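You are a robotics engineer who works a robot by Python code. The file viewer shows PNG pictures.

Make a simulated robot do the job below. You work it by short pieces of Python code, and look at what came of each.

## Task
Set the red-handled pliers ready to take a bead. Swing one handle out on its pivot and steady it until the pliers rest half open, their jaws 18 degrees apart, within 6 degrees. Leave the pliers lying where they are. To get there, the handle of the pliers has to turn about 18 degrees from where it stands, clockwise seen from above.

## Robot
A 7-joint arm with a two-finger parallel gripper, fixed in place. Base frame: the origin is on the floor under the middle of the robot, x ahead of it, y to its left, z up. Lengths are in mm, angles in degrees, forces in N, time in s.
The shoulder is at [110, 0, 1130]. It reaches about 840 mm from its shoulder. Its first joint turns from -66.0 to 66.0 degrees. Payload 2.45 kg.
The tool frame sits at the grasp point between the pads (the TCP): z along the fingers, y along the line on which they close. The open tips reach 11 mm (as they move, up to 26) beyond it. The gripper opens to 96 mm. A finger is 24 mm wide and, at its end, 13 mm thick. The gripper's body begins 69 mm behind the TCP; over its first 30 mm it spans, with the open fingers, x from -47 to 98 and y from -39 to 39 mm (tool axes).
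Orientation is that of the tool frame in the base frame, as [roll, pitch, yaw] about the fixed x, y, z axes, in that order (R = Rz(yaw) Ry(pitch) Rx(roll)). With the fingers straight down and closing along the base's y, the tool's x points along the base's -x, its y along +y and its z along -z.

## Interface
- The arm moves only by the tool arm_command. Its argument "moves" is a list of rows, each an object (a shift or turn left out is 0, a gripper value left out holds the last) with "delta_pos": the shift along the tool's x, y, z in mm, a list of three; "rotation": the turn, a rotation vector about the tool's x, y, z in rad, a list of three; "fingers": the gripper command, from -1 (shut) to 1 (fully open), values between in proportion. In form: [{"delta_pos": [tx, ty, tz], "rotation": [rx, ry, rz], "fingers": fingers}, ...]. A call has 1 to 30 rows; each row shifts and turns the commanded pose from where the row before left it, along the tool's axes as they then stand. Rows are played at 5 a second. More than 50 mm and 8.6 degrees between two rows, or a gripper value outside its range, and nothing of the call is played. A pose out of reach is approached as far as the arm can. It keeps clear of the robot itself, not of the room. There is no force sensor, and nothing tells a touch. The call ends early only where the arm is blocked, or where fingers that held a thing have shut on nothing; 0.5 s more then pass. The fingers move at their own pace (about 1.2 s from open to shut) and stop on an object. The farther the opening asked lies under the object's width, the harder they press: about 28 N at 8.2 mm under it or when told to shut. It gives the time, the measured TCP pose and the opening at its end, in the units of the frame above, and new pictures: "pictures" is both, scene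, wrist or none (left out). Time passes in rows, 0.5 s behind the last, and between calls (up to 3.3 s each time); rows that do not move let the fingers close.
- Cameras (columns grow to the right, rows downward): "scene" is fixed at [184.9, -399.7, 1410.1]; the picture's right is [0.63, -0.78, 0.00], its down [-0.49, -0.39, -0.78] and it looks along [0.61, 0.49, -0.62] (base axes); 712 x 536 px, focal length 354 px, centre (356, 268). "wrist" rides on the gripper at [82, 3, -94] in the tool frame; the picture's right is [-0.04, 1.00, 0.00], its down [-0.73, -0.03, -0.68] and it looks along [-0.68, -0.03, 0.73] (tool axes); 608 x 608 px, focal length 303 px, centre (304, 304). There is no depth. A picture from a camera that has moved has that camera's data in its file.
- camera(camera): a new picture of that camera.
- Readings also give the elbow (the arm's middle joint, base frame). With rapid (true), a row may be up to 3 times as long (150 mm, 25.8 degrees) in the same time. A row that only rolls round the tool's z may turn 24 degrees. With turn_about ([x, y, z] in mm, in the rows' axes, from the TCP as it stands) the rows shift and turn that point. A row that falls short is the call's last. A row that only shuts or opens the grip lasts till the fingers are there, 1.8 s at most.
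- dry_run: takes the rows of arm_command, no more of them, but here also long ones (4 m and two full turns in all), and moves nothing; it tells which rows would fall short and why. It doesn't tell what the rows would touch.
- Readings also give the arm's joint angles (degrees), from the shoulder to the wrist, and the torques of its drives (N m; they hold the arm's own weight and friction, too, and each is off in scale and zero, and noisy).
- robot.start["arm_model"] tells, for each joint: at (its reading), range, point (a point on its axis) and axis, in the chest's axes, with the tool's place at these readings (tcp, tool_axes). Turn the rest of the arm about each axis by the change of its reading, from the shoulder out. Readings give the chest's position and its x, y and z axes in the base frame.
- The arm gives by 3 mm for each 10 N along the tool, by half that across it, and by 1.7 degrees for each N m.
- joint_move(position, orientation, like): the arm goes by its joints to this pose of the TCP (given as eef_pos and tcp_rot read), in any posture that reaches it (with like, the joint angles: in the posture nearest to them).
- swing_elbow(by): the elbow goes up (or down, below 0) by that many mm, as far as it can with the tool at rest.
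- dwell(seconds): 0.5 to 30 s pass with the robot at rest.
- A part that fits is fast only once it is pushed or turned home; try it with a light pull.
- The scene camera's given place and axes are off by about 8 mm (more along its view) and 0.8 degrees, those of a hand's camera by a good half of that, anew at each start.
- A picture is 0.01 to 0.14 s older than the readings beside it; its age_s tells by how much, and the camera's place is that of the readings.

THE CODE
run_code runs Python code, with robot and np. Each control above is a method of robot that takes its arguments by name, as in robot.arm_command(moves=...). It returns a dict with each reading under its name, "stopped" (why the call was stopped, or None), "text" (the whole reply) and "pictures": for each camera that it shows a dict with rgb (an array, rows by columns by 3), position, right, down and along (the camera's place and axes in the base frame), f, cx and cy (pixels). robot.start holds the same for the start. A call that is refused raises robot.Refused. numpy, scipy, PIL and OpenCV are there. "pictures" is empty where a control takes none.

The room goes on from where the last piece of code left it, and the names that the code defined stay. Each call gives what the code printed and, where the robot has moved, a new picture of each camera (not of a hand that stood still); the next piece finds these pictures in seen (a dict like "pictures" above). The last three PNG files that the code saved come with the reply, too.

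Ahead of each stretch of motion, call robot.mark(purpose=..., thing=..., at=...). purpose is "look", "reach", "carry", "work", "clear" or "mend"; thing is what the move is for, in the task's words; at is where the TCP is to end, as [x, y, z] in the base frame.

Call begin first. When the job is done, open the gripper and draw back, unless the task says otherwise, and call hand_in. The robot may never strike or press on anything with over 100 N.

Request:
begin()

```text
The code runs in /workdir/runs/start0.
t: 0.0
eef_pos: [475.5, -90.2, 1100.9]
tcp_rot: [179.9, 0.1, -180.0]
finger_gap: 95.9
joint angles: [13.6, 13.6, -0.3, 105.1, 0.1, 61.3, -13.9]
joint torques: [0.1, -7.85, -0.19, -4.98, 0.01, 0.05, -0.1]
elbow: [207.9, -24.0, 1434.2]
chest position: [109.5, 0.2, 1129.1]
chest axes: [[1.0, -0.0002, 0.0], [0.0002, 1.0, 0.0], [0.0, 0.0, 1.0]]
at 0 s; pictures: scene, wrist
```

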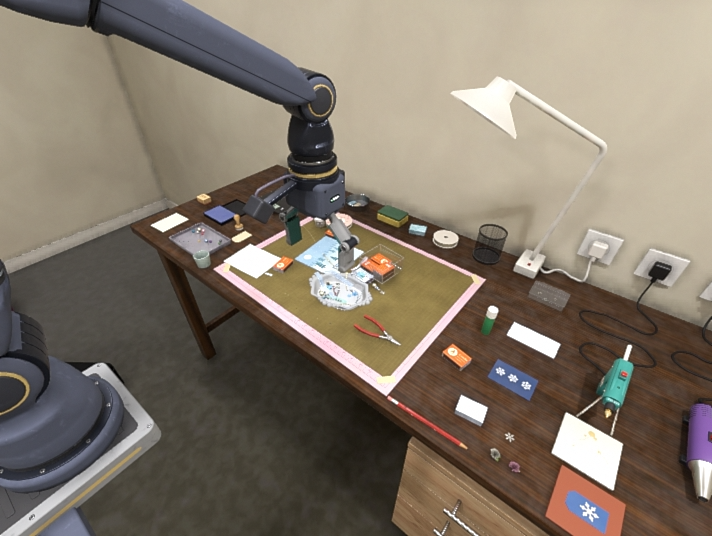

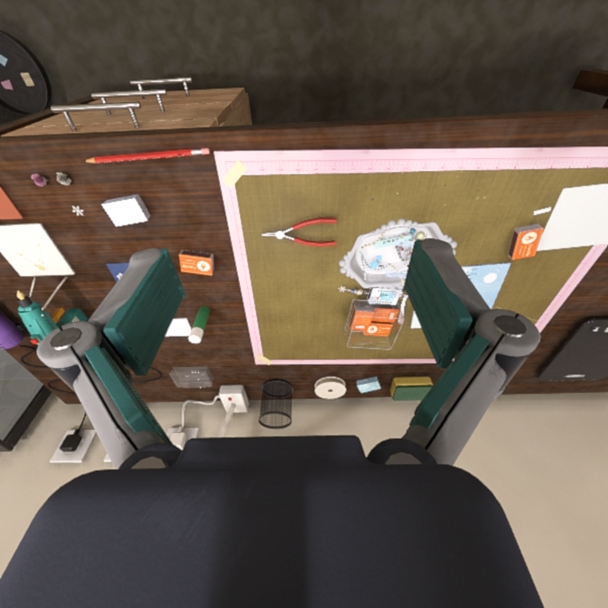

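```python
from PIL import Image
import cv2
S=robot.start
print({k:v for k,v in S.items() if k not in('pictures','text')})
P=S['pictures']
for k,p in P.items():
    print(k,{a:b for a,b in p.items() if a!='rgb'})
def crop(p,x0,y0,x1,y1,s,name):
    im=Image.fromarray(p['rgb']).crop((x0,y0,x1,y1)).resize(((x1-x0)*s,(y1-y0)*s),Image.BICUBIC); im.save(name)
crop(P['scene'],340,300,420,360,12,'a.png')
crop(P['wrist'],250,200,350,265,10,'b.png')
```

```text
{'stopped': None, 't': 0.0, 'eef_pos': [475.5, -90.2, 1100.9], 'tcp_rot': [179.9, 0.1, -180.0], 'finger_gap': 95.9, 'joint angles': [13.6, 13.6, -0.3, 105.1, 0.1, 61.3, -13.9], 'joint torques': [0.1, -7.85, -0.19, -4.98, 0.01, 0.05, -0.1], 'elbow': [207.9, -24.0, 1434.2], 'chest position': [109.5, 0.2, 1129.1], 'chest axes': [[1.0, -0.0002, 0.0], [0.0002, 1.0, 0.0], [0.0, 0.0, 1.0]], 'arm_model': {'at': [13.56, 13.6, -0.27, 105.12, 0.07, 61.28, -13.85], 'range': [[-64.0, 64.0], [-84.0, 118.0], [-147.0, 147.0], [2.0, 147.0], [-164.0, 164.0], [-115.0, 115.0], [-172.0, 172.0]], 'point': [[0.0, 0.0, -116.0], [0.0, 0.0, 0.0], [22.1, -5.3, 94.0], [99.9, -24.2, 306.8], [194.0, -47.4, 285.5], [366.3, -89.9, 188.2], [366.3, -89.9, 123.2]], 'axis': [[0.0, 0.0, -1.0], [0.2345, 0.9721, 0.0], [0.2285, -0.0551, 0.972], [0.2389, 0.971, -0.0011], [0.8515, -0.2101, -0.4804], [0.2395, 0.9709, 0.0], [0.0001, 0.0, -1.0]], 'slides': [False, False, False, False, False, False, False], 'tcp': [366.3, -89.9, -28.4], 'tool_axes': [[-1.0, 0.0001, -0.0001], [0.0001, 1.0, 0.0], [0.0001, 0.0, -1.0]]}}
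scene {'position': array([ 184.9, -399.7, 1410.1]), 'right': array([ 0.627, -0.779,  0.   ]), 'down': array([-0.4863, -0.3914, -0.7813]), 'along': array([ 0.6086,  0.4898, -0.6242]), 'f': 354.4, 'cx': 356.0, 'cy': 268.0, 'age_s': 0.13}
wrist {'position': array([ 393.3,  -86.7, 1195.6]), 'right': array([ 0.0399,  0.9992, -0.0012]), 'down': array([ 0.7333, -0.0284,  0.6792]), 'along': array([ 0.6787, -0.028 , -0.7339]), 'f': 302.7, 'cx': 304.0, 'cy': 304.0, 'age_s': 0.12}
at 0 s; pictures: a.png, b.png
```

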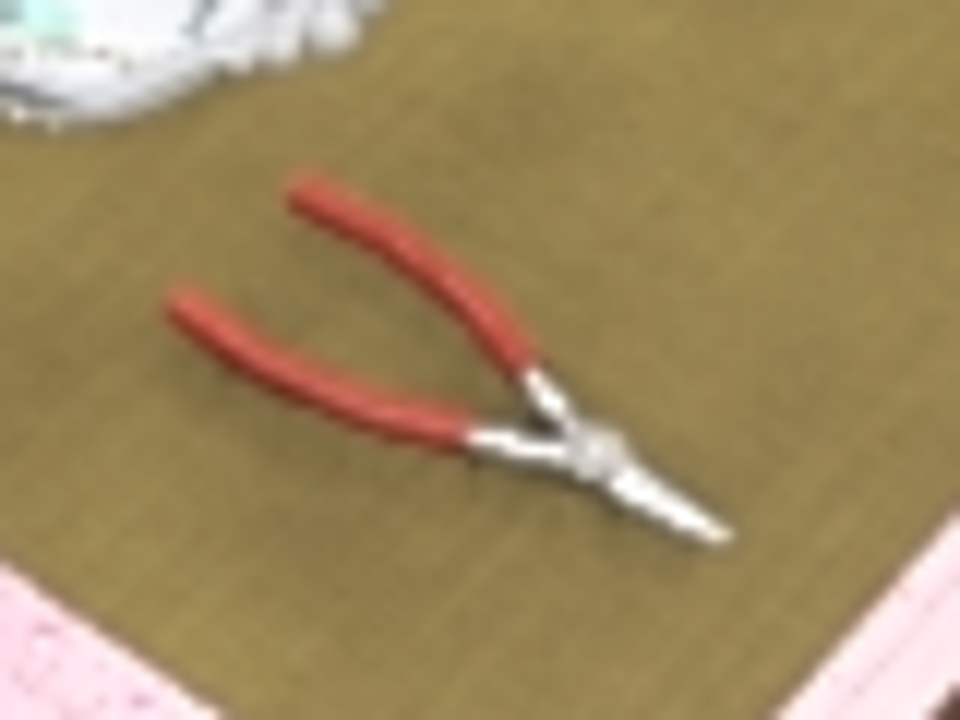

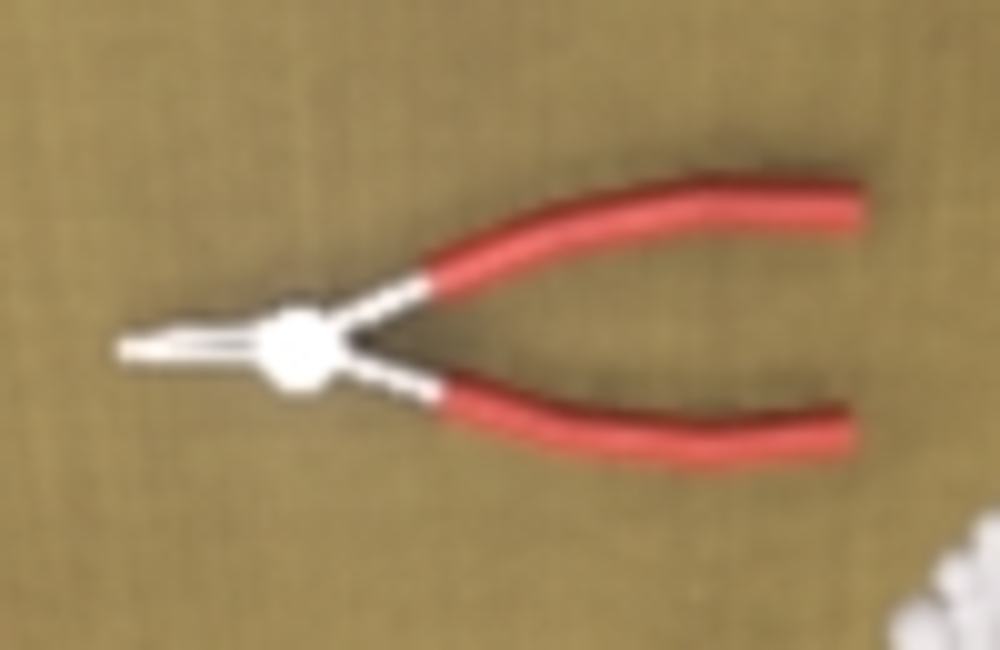

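```python
def ray(p,u,v):
    d=p['along']+p['right']*(u-p['cx'])/p['f']+p['down']*(v-p['cy'])/p['f']
    return np.array(p['position'],float),d/np.linalg.norm(d)
def tri(*rs):
    A=np.zeros((3,3));b=np.zeros(3)
    for o,d in rs:
        M=np.eye(3)-np.outer(d,d);A+=M;b+=M@o
    x=np.linalg.solve(A,b)
    return x,[float(np.linalg.norm(np.cross(x-o,d))) for o,d in rs]
def onz(p,u,v,z):
    o,d=ray(p,u,v);return o+d*(z-o[2])/d[2]
def proj(p,X):
    d=np.array(X,float)-p['position'];z=d@p['along']
    return np.stack([p['cx']+p['f']*(d@p['right'])/z,p['cy']+p['f']*(d@p['down'])/z],-1)
np.set_printoptions(precision=1,suppress=True)
pts={'tip':((732,538),(116,350)),'piv':((597,452),(300,350)),'nearEnd':((172,300),(865,207)),'farEnd':((295,190),(855,428)),'nearRed':((468,436),(430,283)),'farRed':((528,370),(442,394))}
obs0={}
for k,(a,b) in pts.items():
    a=(340+a[0]/12,300+a[1]/12);b=(250+b[0]/10,200+b[1]/10);obs0[k]=(a,b)
    print(k,*tri(ray(P['scene'],*a),ray(P['wrist'],*b)))
for k,(a,b) in {'matNR':((387,396),(214,151)),'matFR':((486,279),(255,364)),'penciltip':((467,448),(86,161))}.items():
    print(k,*tri(ray(P['scene'],*a),ray(P['wrist'],*b)))
crop(P['scene'],220,150,500,410,4,'a.png')
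crop(P['wrist'],200,130,480,380,4,'b.png')
```

```text
tip [ 629.3 -161.9  794.1] [6.62450445363816, 6.624504453638474]
piv [ 627.1 -133.6  799.3] [6.3234422944540265, 6.323442294453979]
nearEnd [604.2 -51.4 804.3] [5.996825597093875, 5.996825597093806]
farEnd [642.4 -51.2 801.7] [6.559040392303046, 6.559040392303242]
nearRed [ 615.2 -113.4  800.7] [5.577921112868285, 5.577921112868437]
farRed [ 634.5 -112.8  800.5] [6.219575896760108, 6.219575896759966]
matNR [ 510.9 -206.5  791.4] [6.707009460411796, 6.707009460412058]
matFR [ 956.7 -219.5  792.5] [7.8289570959893755, 7.828957095989315]
penciltip [ 514.7 -369.7  794.6] [6.045591909446755, 6.045591909446828]
at 0 s; pictures: a.png, b.png
```

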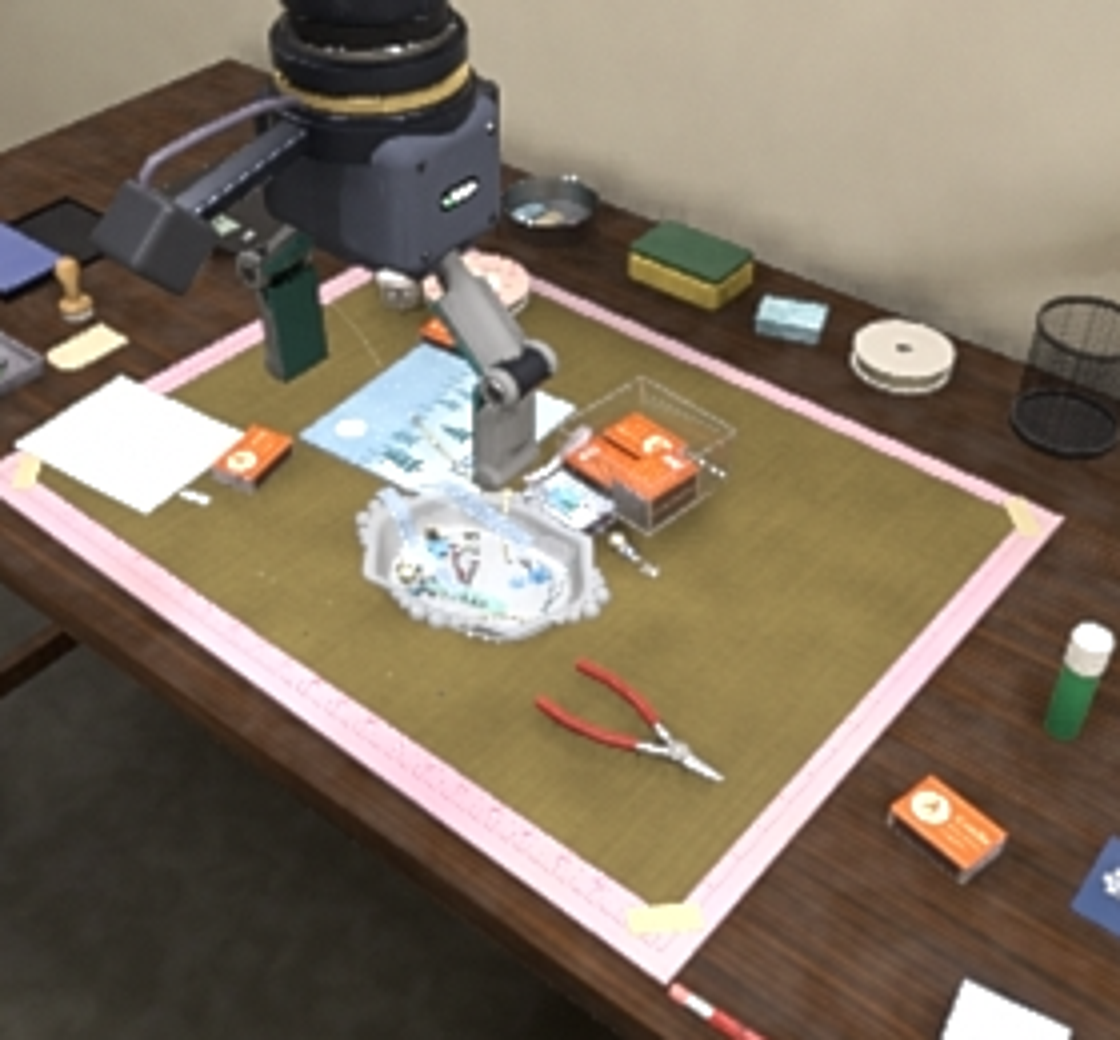

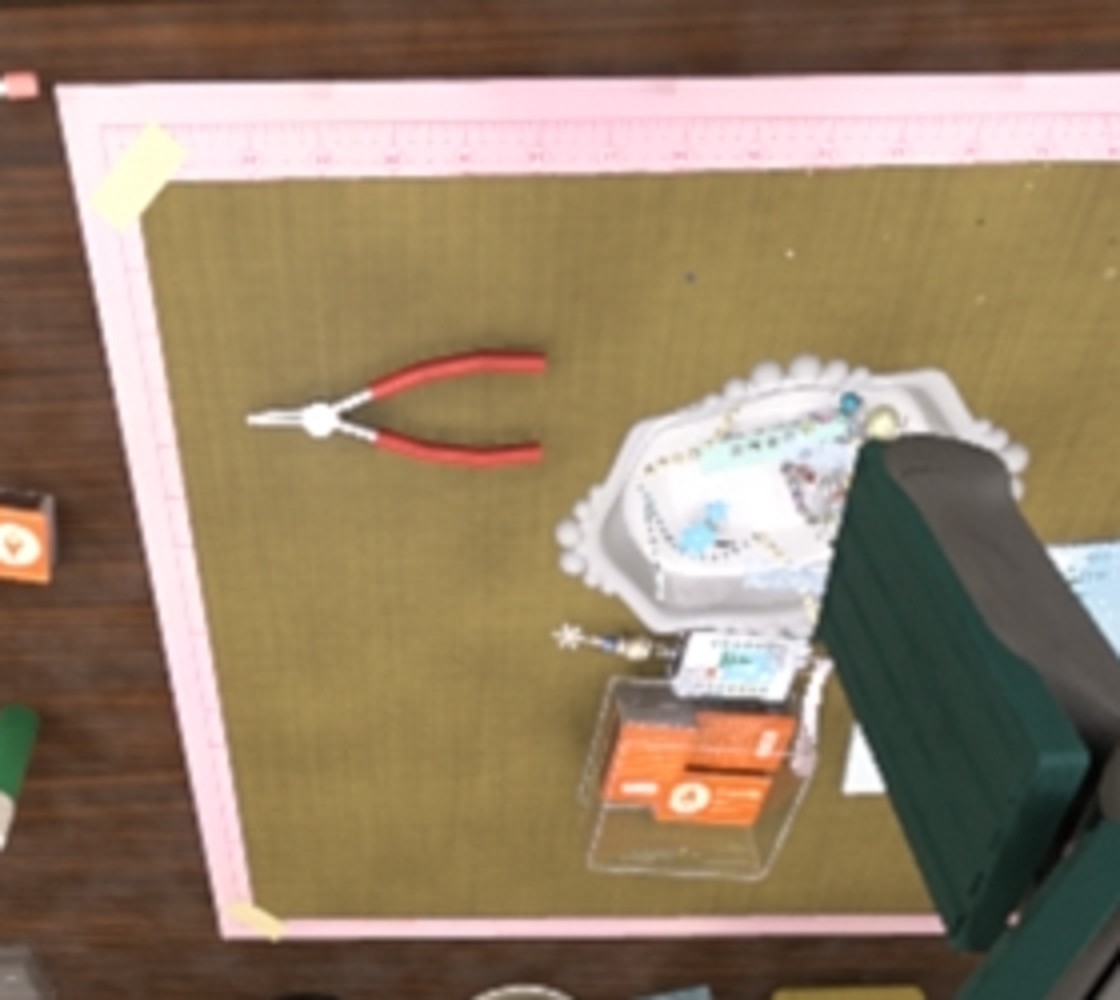

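```python
from scipy.spatial.transform import Rotation as Rot
def Rm(r): return Rot.from_euler('xyz',r['tcp_rot'],degrees=True).as_matrix()
def Rdown(ax):  # ax: heading (deg) from pivot to handles; the tool's x points to the jaws
    a=np.radians(ax);x=-np.array([np.cos(a),np.sin(a),0]);z=np.array([0,0,-1.]);return np.stack([x,np.cross(z,x),z],1)
def rows_from(p0,R0,poses):
    rows=[];p=np.array(p0,float);R=R0
    for q,Q,g in poses:
        r={'delta_pos':(R.T@(q-p)).tolist(),'rotation':Rot.from_matrix(R.T@Q).as_rotvec().tolist()}
        if g is not None:r['fingers']=float(g)
        rows.append(r);p=np.array(q,float);R=Q
    return rows
def line(p0,R0,p1,R1,n,g=None):
    p0=np.array(p0,float);p1=np.array(p1,float);rv=Rot.from_matrix(R0.T@R1).as_rotvec();out=[]
    for i in range(1,n+1):
        t=i/n;s=3*t*t-2*t**3
        out.append((p0+(p1-p0)*s,R0@Rot.from_rotvec(rv*s).as_matrix(),g(t) if callable(g) else g))
    return out
def ortho(p,z,x0,x1,y0,y1,s):
    # top view: up = +x, left = +y
    xs=x1-(np.arange(int((x1-x0)*s))+.5)/s;ys=y1-(np.arange(int((y1-y0)*s))+.5)/s
    X,Y=np.meshgrid(xs,ys,indexing='ij');uv=proj(p,np.stack([X,Y,np.full_like(X,z)],-1))-.5
    return cv2.remap(p['rgb'],uv[...,0].astype('f4'),uv[...,1].astype('f4'),cv2.INTER_CUBIC)
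for k,(a,b) in obs0.items(): print(k,onz(P['scene'],*a,797),onz(P['wrist'],*b,797))
Image.fromarray(ortho(P['wrist'],797,580,700,-180,-20,6)).save('a.png')
crop(P['wrist'],30,220,560,480,2,'b.png')
rows=rows_from(S['eef_pos'],Rm(S),line(S['eef_pos'],Rm(S),[626,-72,895],Rdown(92),17,lambda t:max(-1,1-2*t/0.75)))
print(robot.dry_run(moves=rows)['text'])
```

```text
tip [ 635.1 -163.3  797. ] [ 620.3 -159.1  797. ]
piv [ 636.4 -132.7  797. ] [ 621.3 -131.9  797. ]
nearEnd [616.1 -47.7 797. ] [601.6 -49.  797. ]
farEnd [653.9 -48.4 797. ] [637.9 -49.3 797. ]
nearRed [ 624.5 -111.9  797. ] [ 611.1 -111.9  797. ]
farRed [ 644.6 -111.2  797. ] [ 629.6 -111.3  797. ]
every row is in reach
at 0 s; pictures: scene, wrist, a.png, b.png
```

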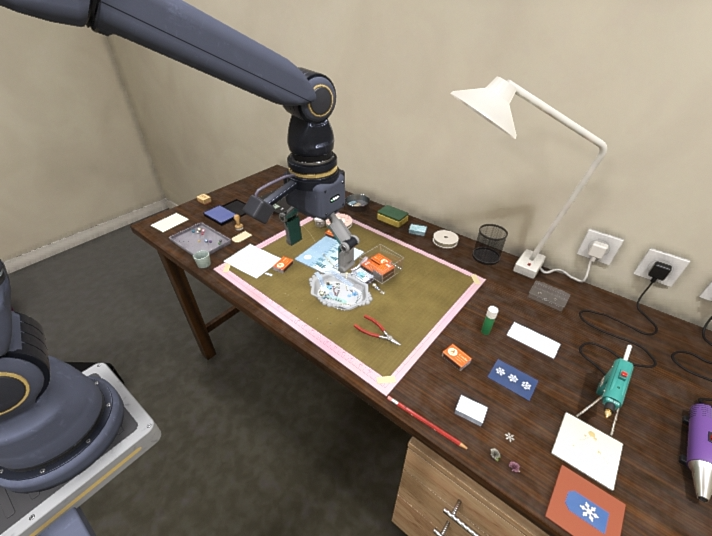

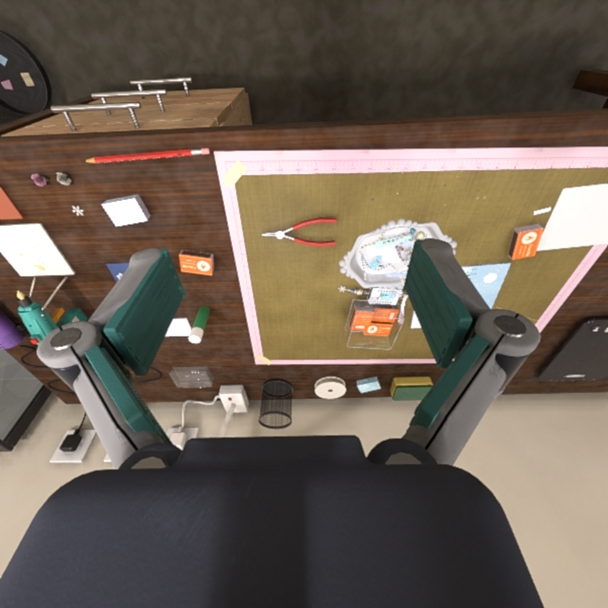

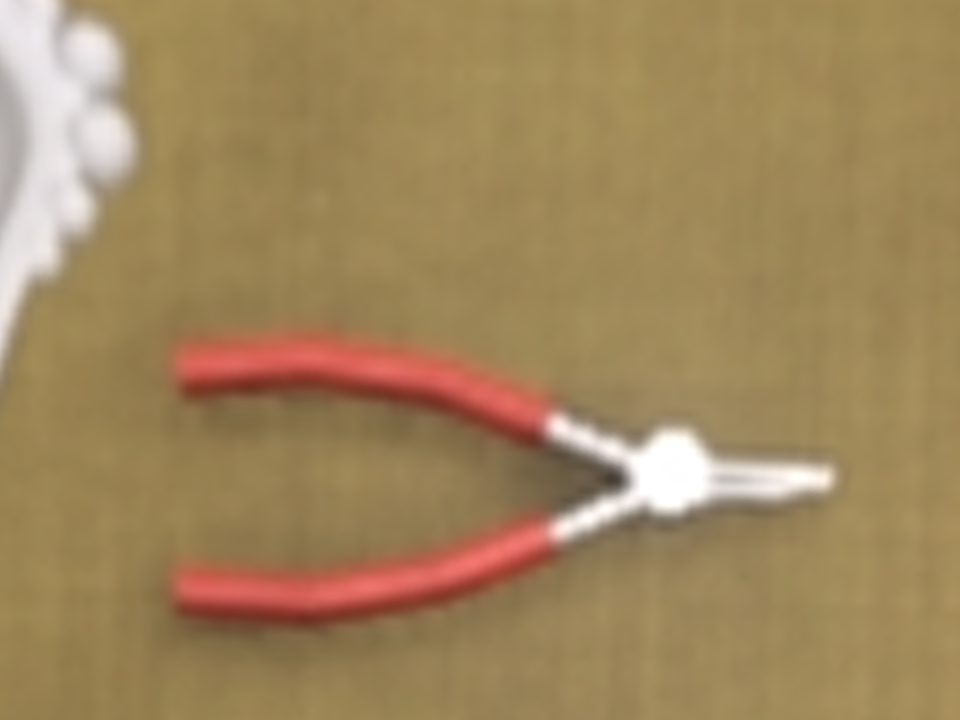

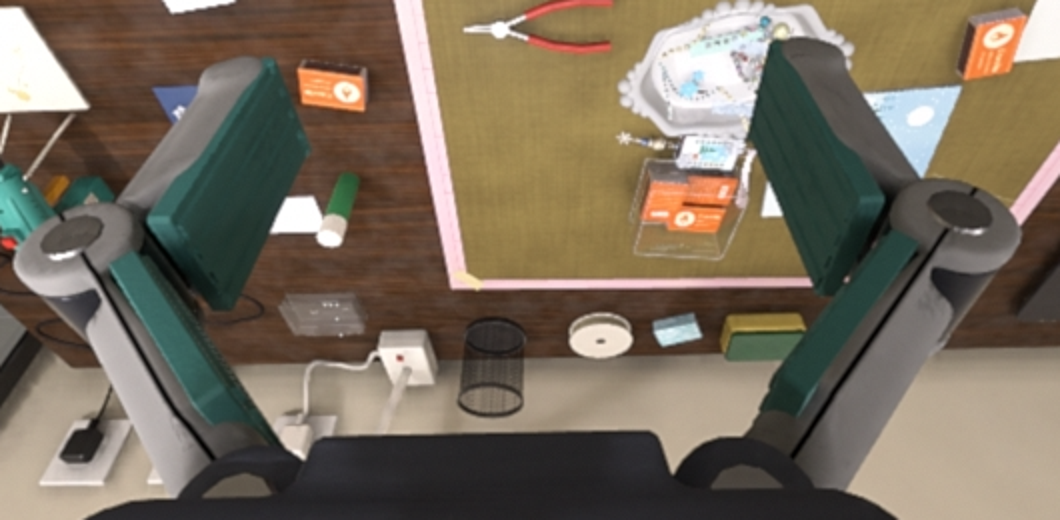

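```python
robot.mark(purpose="reach",thing="handle of the red-handled pliers",at=[624,-70,880])
cp=np.array([624,-70,880.]);cR=Rdown(91.5)
rows=rows_from(S['eef_pos'],Rm(S),line(S['eef_pos'],Rm(S),cp,cR,17,lambda t:max(-1,1-2*t/0.7)))
r1=robot.arm_command(moves=rows,pictures='both')
print(r1['text'])
W1=r1['pictures']['wrist'];print({a:b for a,b in W1.items() if a!='rgb'})
crop(W1,180,0,430,330,4,'a.png')
crop(r1['pictures']['scene'],300,220,450,370,6,'b.png')
```

```text
t: 3.8
eef_pos: [623.4, -70.8, 879.8]
tcp_rot: [179.7, -0.2, -88.7]
finger_gap: 0.0
joint angles: [17.7, 58.2, 16.8, 76.9, -19.5, 48.1, -86.7]
joint torques: [0.05, -13.95, 1.06, -3.89, -0.02, -0.05, -0.06]
elbow: [388.7, -79.9, 1277.4]
joints allow a turn about the tool's z of: [310.0, -100.0]
chest position: [109.5, 0.2, 1129.1]
chest axes: [[1.0, 0.0, 0.0], [0.0, 1.0, 0.0], [0.0, 0.0, 1.0]]
{'position': array([ 621.1, -154.2,  973.8]), 'right': array([-1.,  0.,  0.]), 'down': array([0. , 0.7, 0.7]), 'along': array([ 0. ,  0.7, -0.7]), 'f': 302.7, 'cx': 304.0, 'cy': 304.0, 'age_s': 0.134}
at 4 s; pictures: scene, wrist, a.png, b.png
```

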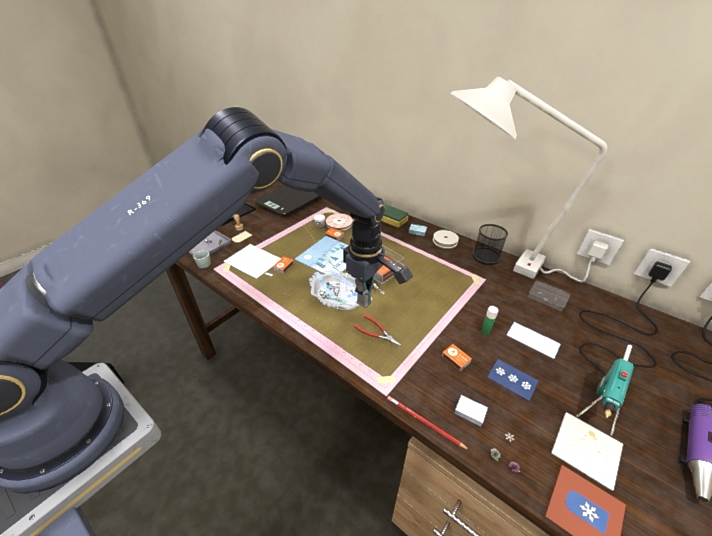

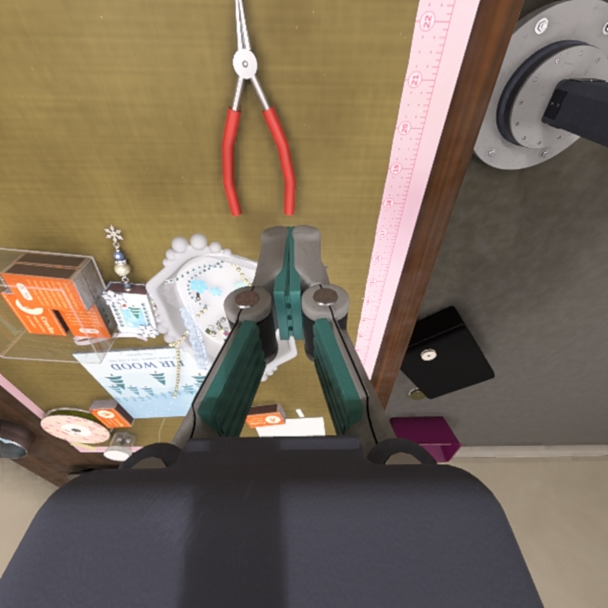

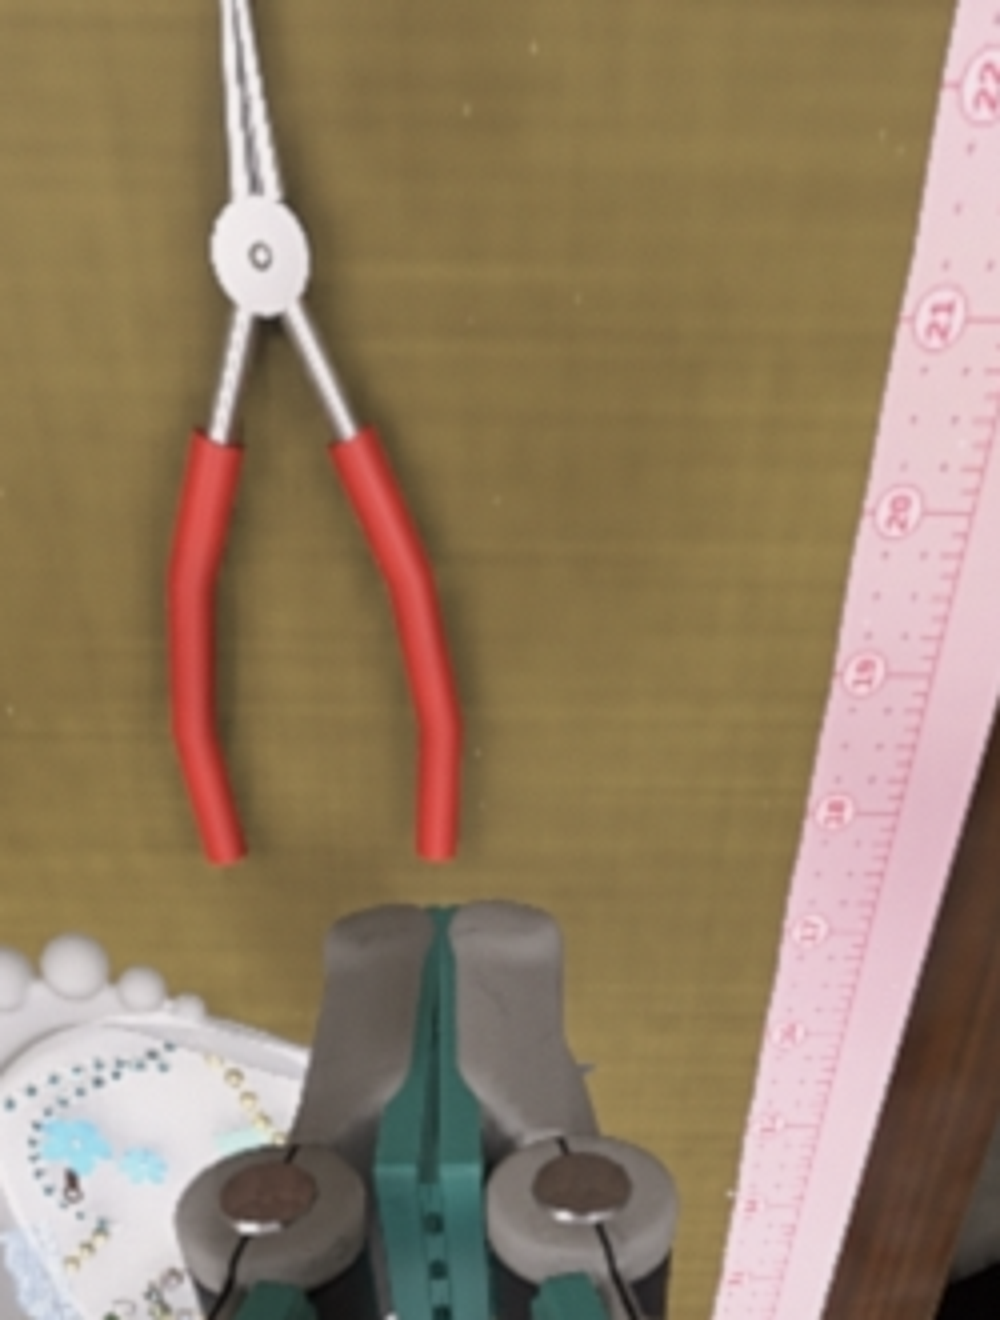

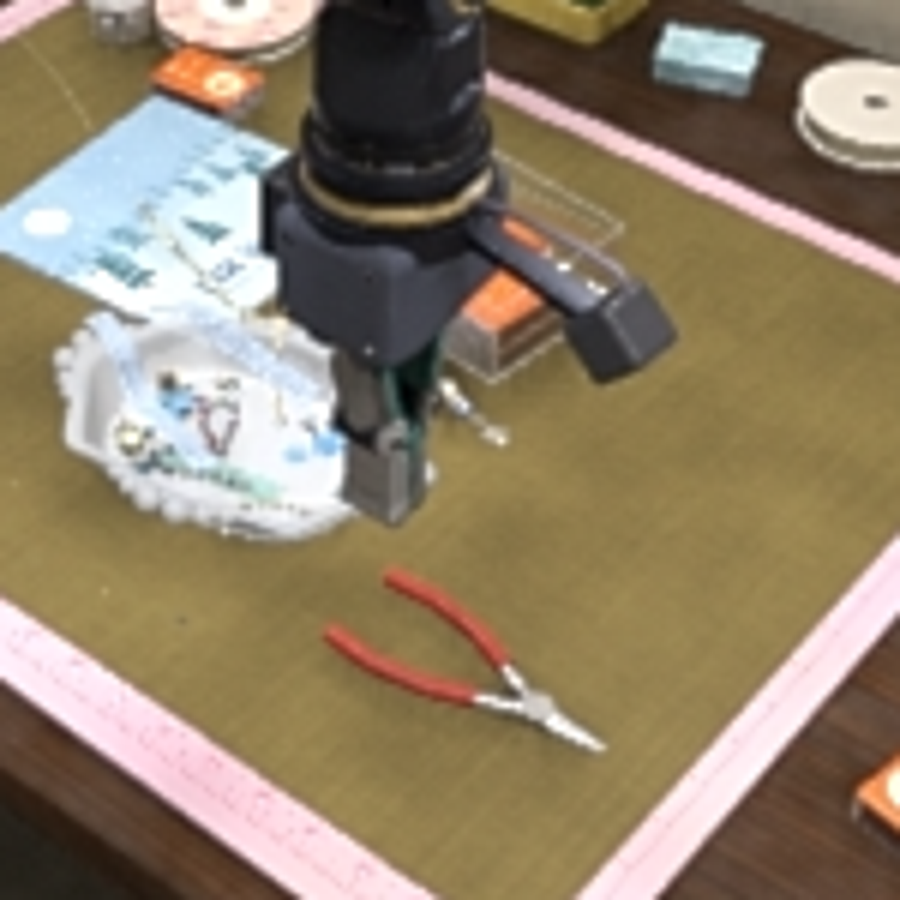

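```python
W0=P['wrist'];C0=P['scene'];C1=r1['pictures']['scene']
w1={'piv':(260,255),'nearEnd':(437,858),'farEnd':(227,860),'nearRed':(351,435),'farRed':(218,436)}
obs1={k:(180+a/4,b/4) for k,(a,b) in w1.items()}
for k in obs1: print(k,*tri(ray(W0,*obs0[k][1]),ray(W1,*obs1[k])),*tri(ray(C0,*obs0[k][0]),ray(W1,*obs1[k])))
nums={22:(993,87),21:(940,318),20:(899,511),19:(864,673),18:(834,811),17:(809,930),16:(789,1033)}
for z in (780,790,800):
    q=np.array([onz(W1,180+a/4,b/4,z) for a,b in nums.values()]);print(z,np.linalg.norm(np.diff(q,axis=0),axis=1),q[0],q[-1])
a=ortho(W0,785,490,900,-200,250,2.2);b=ortho(W1,785,490,900,-200,250,2.2);c=ortho(C0,785,490,900,-200,250,2.2)
Image.fromarray(a).save('a.png');Image.fromarray(b).save('b.png');Image.fromarray(c).save('c.png')
```

```text
piv [ 655.9 -137.9  737.2] [0.8168152948857558, 0.8168152948857554] [ 644.9 -135.4  790.3] [6.61763269419357, 6.617632694193481]
nearEnd [632.2 -42.1 741.7] [2.20622960373455, 2.206229603734652] [631.  -45.  773.3] [9.597116937210398, 9.597116937210426]
farEnd [674.8 -42.3 740.9] [2.682431407209124, 2.6824314072092754] [667.8 -47.4 776.8] [9.321876982831213, 9.321876982831256]
nearRed [ 643.9 -114.7  738.2] [1.1531217666871922, 1.153121766687088] [ 636.4 -113.9  784.5] [8.37817892380592, 8.37817892380596]
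farRed [ 666.4 -114.3  735.8] [0.9867151296157828, 0.9867151296157262] [ 652.6 -115.7  790.9] [8.06239975641326, 8.062399756413427]
780 [21.9 22.1 22.1 22.1 22.2 22. ] [ 561.8 -154.4  780. ] [565.9 -22.  780. ]
790 [20.8 21.  21.  21.  21.  20.9] [ 564.8 -154.4  790. ] [568.7 -28.9 790. ]
800 [19.6 19.8 19.8 19.9 19.9 19.7] [ 567.9 -154.4  800. ] [571.6 -35.7 800. ]
at 4 s; pictures: a.png, b.png, c.png
```

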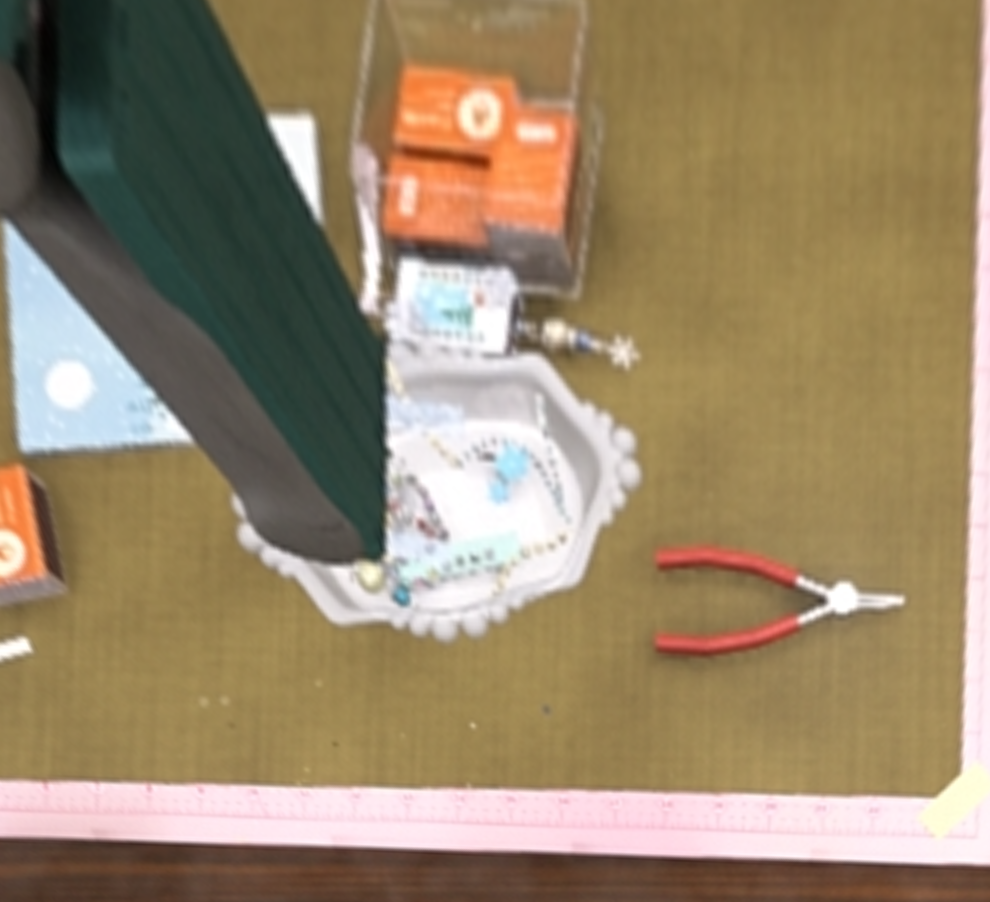

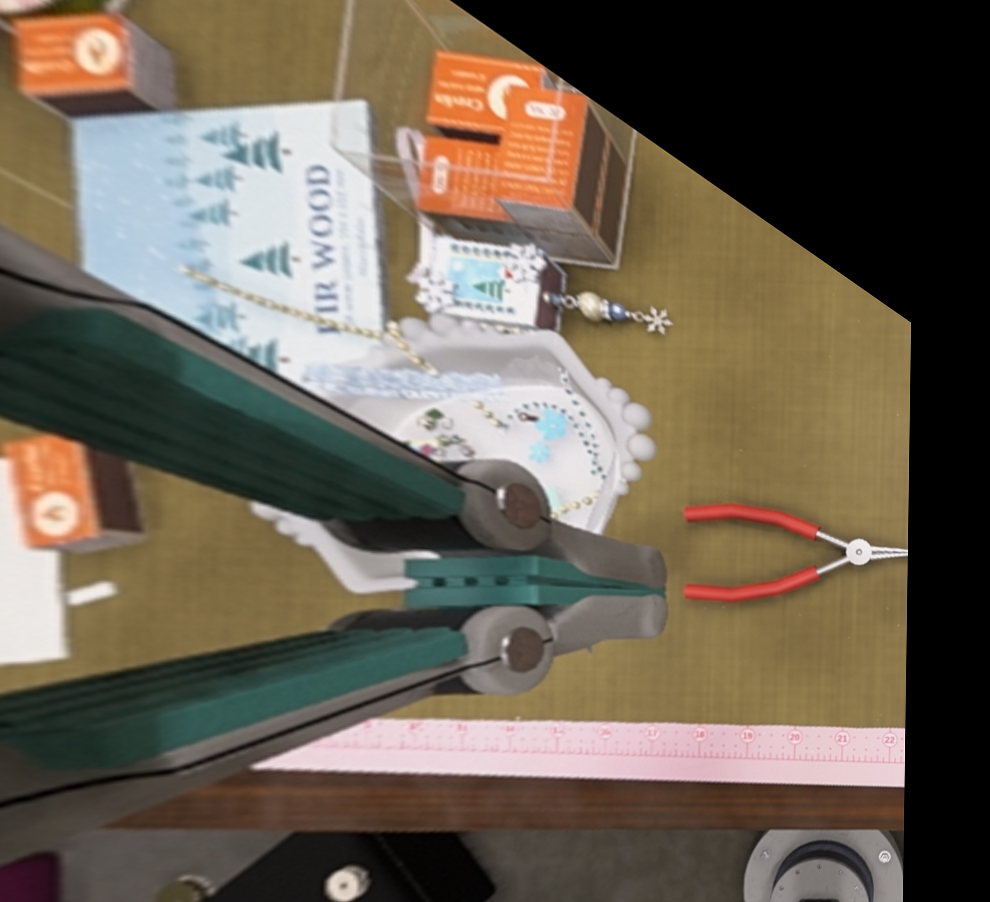

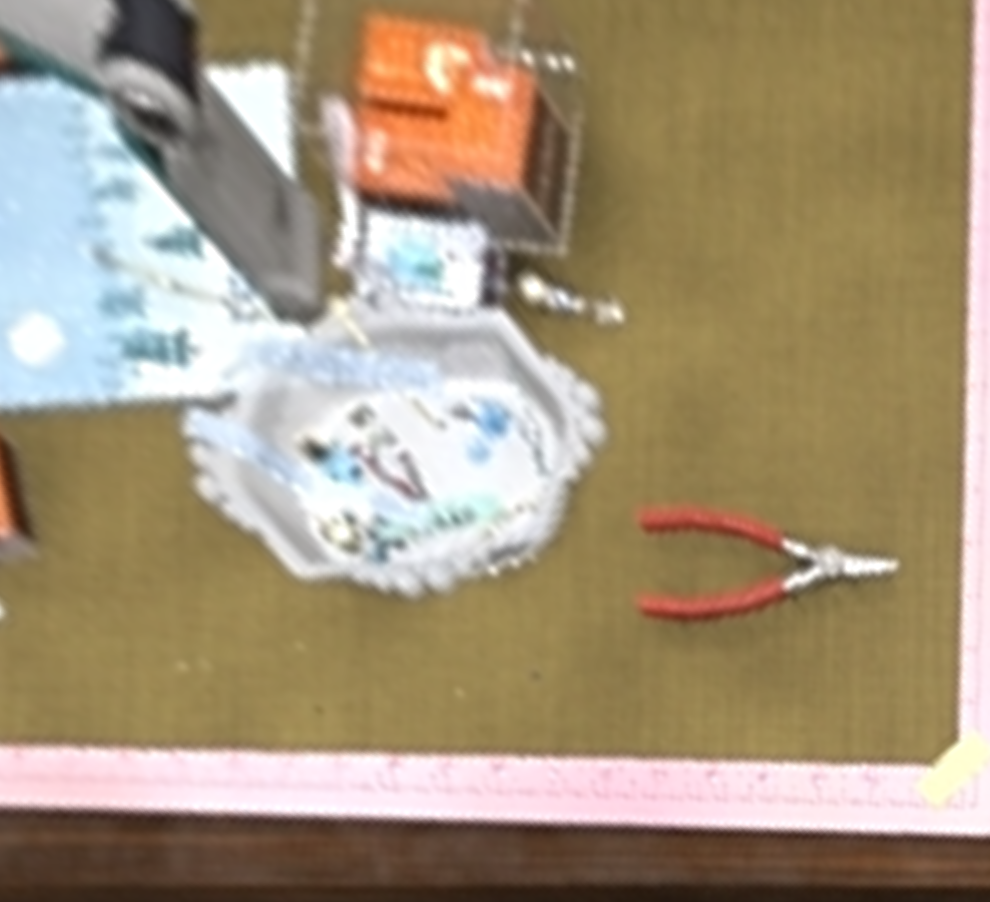

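```python
from scipy.optimize import least_squares
def fo(p,c,r): return tuple(proj(p,[900-r/2.2,250-c/2.2,785]))
cams={'W0':(W0,Rm(S)),'W1':(W1,Rm(r1)),'C':(C0,None)}
T={}
raw={'snow':((623,352),(657,320),(609,312)),'card':((313,113),(367,100),(288,63)),'bead':((556,333),(592,306),(533,289)),
'fl':((511,463),(551,423),(491,417)),'fs':((498,491),(540,451),(479,449)),'box':((578,296),(617,267),(566,252)),
'b1':((623,440),(637,416),None),'b2':((629,470),(641,447),None),'strip':((30,647),(115,589),None),'dark':((546,709),None,(536,676)),
'white':((473,725),None,(460,692)),'moon':((69,385),None,(36,340))}
for k,v in raw.items(): T[k]={c:fo(cams[c][0],*q) for c,q in zip(('W0','W1','C'),v) if q}
for k in obs0:
    T[k]={'C':obs0[k][0],'W0':obs0[k][1]}
    if k in obs1:T[k]['W1']=obs1[k]
T['matNR']={'C':(220+667/4,150+983/4),'W0':(200+55/4,130+85/4)}
T['matFR']={'C':(220+1064/4,150+517/4),'W0':(200+221/4,130+939/4)}
flat=['card','strip','dark','white','moon','matNR','matFR']
def adj(p,Rt,e):
    q=dict(p)
    if Rt is None: D=Rot.from_rotvec(np.radians(e[3:6])).as_matrix();q['position']=p['position']+e[:3]
    else: D=Rot.from_rotvec(Rt@np.radians(e[3:6])).as_matrix();q['position']=p['position']+Rt@e[:3]
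    for a in('right','down','along'):q[a]=D@p[a]
    return q
# symmetric finger features (left px, right px) in the wrist picture
sym=[((180+268/4,1194/4),(180+582/4,1184/4)),((30+72/2,220+240/2),(30+960/2,220+210/2))]
mid=[(180+441/4,912/4),(180+437/4,1268/4)]
def solve(ruler=True,verbose=True):
    ks=list(T)
    x0=np.concatenate([np.zeros(12),[751,755]]+[onz(cams[list(T[k])[0]][0],*list(T[k].values())[0],755) for k in ks])
    def res(x):
        cs={c:adj(p,Rt,x[6:12] if Rt is None else x[:6]) for c,(p,Rt) in cams.items()}
        r=[x[:3]/3,x[3:6]/.35,x[6:9]/7,x[9:12]/.6]
        X=dict(zip(ks,x[14:].reshape(-1,3)))
        for k in ks:
            for c,uv in T[k].items(): r.append((proj(cs[c],X[k])-uv)/.6)
        r.append([(X[k][2]-x[12])/1 for k in flat])
        r.append([(X[k][2]-x[13])/.7 for k in('nearEnd','farEnd','nearRed','farRed','tip')])
        q=np.array([onz(cs['W1'],180+a/4,b/4,x[12]) for a,b in nums.values()]);d=np.linalg.norm(np.diff(q,axis=0),axis=1)
        r.append((d-(25.4 if ruler else d.mean()))/.2)
        R1=Rm(r1);t1=np.array(r1['eef_pos'])
        for a,b in sym:
            o,d=ray(cs['W1'],*a);o2,d2=ray(cs['W1'],*b);M=np.array([1,-1,1])
            o=R1.T@(o-t1);d=R1.T@d;d2=M*(R1.T@d2);n=np.cross(d,d2);r.append([(o-M*o)@n/np.linalg.norm(n)/.3])
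        o,d=ray(cs['W1'],*mid[0]);o=R1.T@(o-t1);d=R1.T@d;r.append([(o+d*(26-o[2])/d[2])[1]/.4])
        o,d=ray(cs['W1'],*mid[1]);o=R1.T@(o-t1);d=R1.T@d;r.append([(o+d*(3-o[0])/d[0])[1]/.4])
        return np.concatenate(r)
    s=least_squares(res,x0);x=s.x;sd=np.sqrt(np.diag(np.linalg.inv(s.jac.T@s.jac)))
    with np.printoptions(precision=2): print('cost',2*s.cost,len(s.fun)-len(x),'\nw',x[:6],sd[:6],'\nc',x[6:12],'\nz',x[12:14],sd[12:14])
    X=dict(zip(ks,x[14:].reshape(-1,3)))
    for k in obs0: print(k,X[k])
    return x,X
solve(False);x,X=solve(True)
A1=adj(W1,Rm(r1),x[:6]);o,d=ray(A1,*mid[0]);o=Rm(r1).T@(o-r1['eef_pos']);d=Rm(r1).T@d
print('tip edge',o+d*(26-o[2])/d[2],o+d*(12-o[0])/d[0])
Image.fromarray(ortho(A1,x[13],590,710,-180,-20,6)).save('a.png')
```

```text
cost 37.86623954779893 62 
w [-6.67  3.3   1.86 -0.21  0.12  0.33] [1.13 0.48 2.69 0.09 0.15 0.16] 
c [-17.07  -9.15   5.53  -0.38   0.36  -0.57] 
z [749.75 753.76] [3.41 3.32]
tip [ 648.9 -163.5  753.6]
piv [ 649.1 -132.7  755.5]
nearEnd [629.1 -41.2 753.8]
farEnd [669.4 -41.8 753.8]
nearRed [ 638.6 -110.6  753.8]
farRed [ 659.1 -110.9  753.8]
cost 38.055688422293414 62 
w [-6.71  3.24  1.87 -0.23  0.15  0.32] [1.13 0.46 2.69 0.08 0.13 0.16] 
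c [-17.4   -9.63   5.62  -0.37   0.36  -0.56] 
z [748.9 753.2] [2.78 3.06]
tip [ 649.  -163.5  753.1]
piv [ 649.1 -132.7  755. ]
nearEnd [629.1 -41.  753.3]
farEnd [669.5 -41.6 753.2]
nearRed [ 638.7 -110.6  753.3]
farRed [ 659.2 -110.8  753.2]
tip edge [12.9 -0.2 26. ] [12.  -0.3 27.7]
at 4 s; pictures: a.png
```

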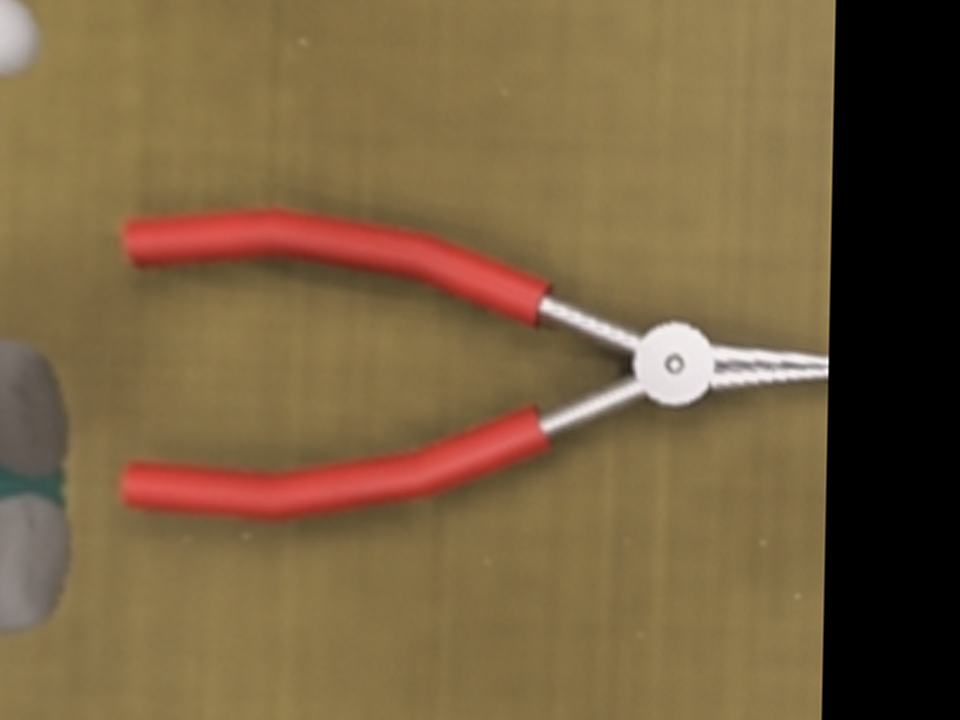

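```python
crop(W0,110,235,200,325,10,'a.png');crop(W0,390,225,480,315,10,'b.png');crop(W1,220,210,360,330,7,'c.png')
A0=adj(W0,Rm(S),x[:6])
def tooltopx(A,r,q): return proj(A,np.array(r['eef_pos'])+Rm(r)@np.array(q,float))
for q in([12,-48,11],[-12,-48,11],[12,-61,11]):print(q,(tooltopx(A0,S,q)-[110,235])*10)
for q in([12,48,11],[-12,48,11],[12,61,11]):print(q,(tooltopx(A0,S,q)-[390,225])*10)
for q in([12,0,26],[12,13,26],[12,-13,26],[12,13,16],[12,-13,16]):print(q,(tooltopx(A1,r1,q)-[220,210])*7)
```

```text
[12, -48, 11] [637.9 144.7]
[-12, -48, 11] [815.7 598.8]
[12, -61, 11] [318.3 157.5]
[12, 48, 11] [263.2 147.6]
[-12, 48, 11] [152.3 623.2]
[12, 61, 11] [600.8 134.1]
[12, 0, 26] [496.4 139.1]
[12, 13, 26] [707.1 130.5]
[12, -13, 26] [286.7 147.6]
[12, 13, 16] [715.  215.9]
[12, -13, 16] [269.6 233.5]
at 4 s; pictures: a.png, b.png, c.png
```

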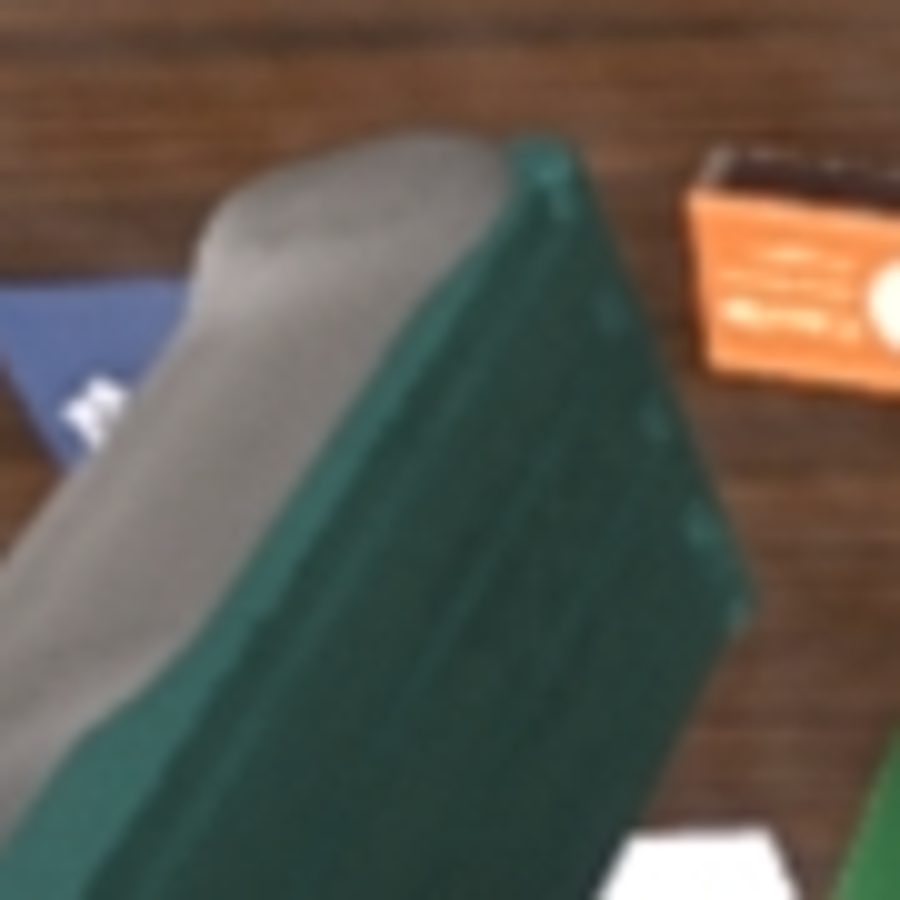

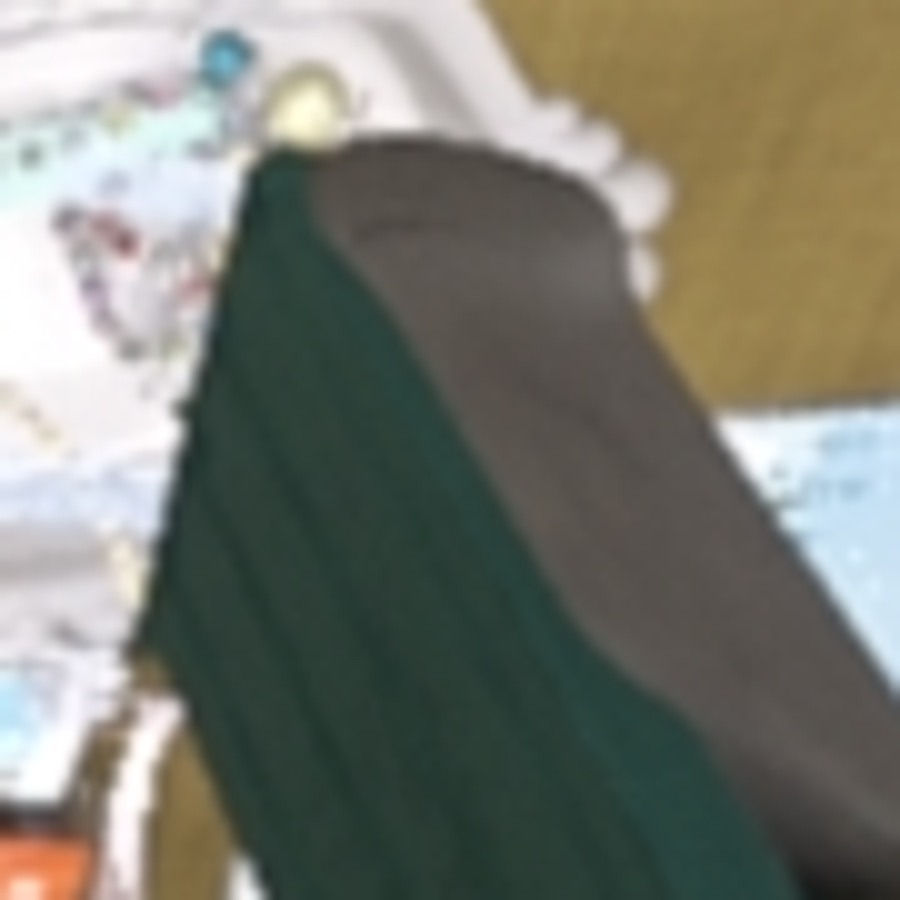

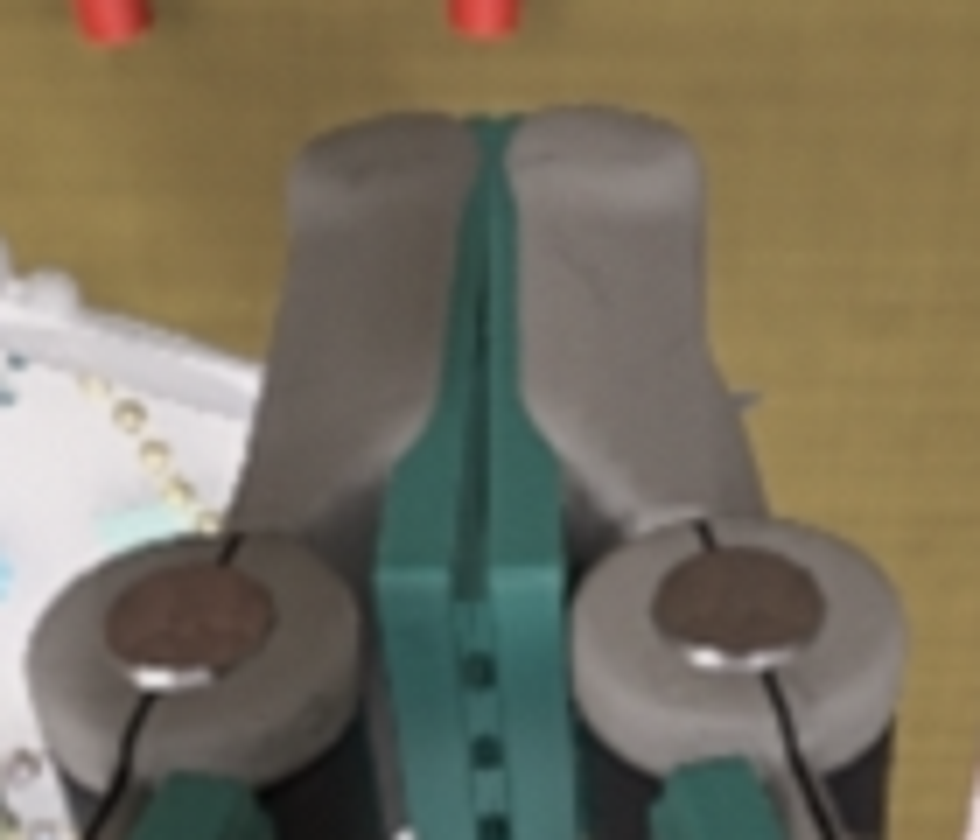

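```python
def toolray(A,r,u,v):
    o,d=ray(A,u,v);R=Rm(r);return R.T@(o-r['eef_pos']),R.T@d
for xx in (11,13,15):
    out=[]
    for uv in [(220+190/7,210+620/7),(220+738/7,210+602/7),*sym[1]]:
        o,d=toolray(A1,r1,*uv);out.append(o+d*(xx-o[0])/d[0])
    print(xx,*out)
robot.mark(purpose="reach",thing="handle of the red-handled pliers",at=[649,-63,775])
cp=np.array([649.2,-63,800.]);cR=Rdown(90)
r2=robot.arm_command(moves=rows_from(r1['eef_pos'],Rm(r1),line(r1['eef_pos'],Rm(r1),cp,cR,8)),pictures='both')
print(r2['text'])
W2=r2['pictures']['wrist'];A2=adj(W2,Rm(r2),x[:6])
crop(W2,180,0,430,330,4,'a.png')
Image.fromarray(ortho(A2,x[13],590,710,-180,-20,6)).save('b.png')
crop(r2['pictures']['scene'],320,260,440,370,8,'c.png')
```

```text
11 [ 11.  -13.4 -16.8] [ 11.   12.5 -16.9] [ 11.  -65.6 -32.6] [ 11.   64.6 -32.3]
13 [ 13.  -12.8 -19.1] [ 13.   12.3 -19.1] [ 13.  -63.3 -34.4] [ 13.   62.9 -34.1]
15 [ 15.  -12.2 -21.3] [ 15.   12.2 -21.4] [ 15.  -61.1 -36.2] [ 15.   61.2 -35.9]
t: 5.9
eef_pos: [651.6, -61.8, 800.9]
tcp_rot: [-179.9, -0.1, -89.8]
finger_gap: 0.0
joint angles: [14.3, 72.0, 15.2, 64.2, -20.4, 46.2, -85.4]
joint torques: [-0.05, -14.61, 1.18, -4.14, -0.02, -0.04, -0.05]
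elbow: [415.6, -72.8, 1203.3]
joints allow a turn about the tool's z of: [300.0, -100.0]
chest position: [109.5, 0.2, 1129.1]
chest axes: [[1.0, 0.0, 0.0], [0.0, 1.0, 0.0], [0.0, 0.0, 1.0]]
at 6 s; pictures: scene, wrist, a.png, b.png, c.png
```

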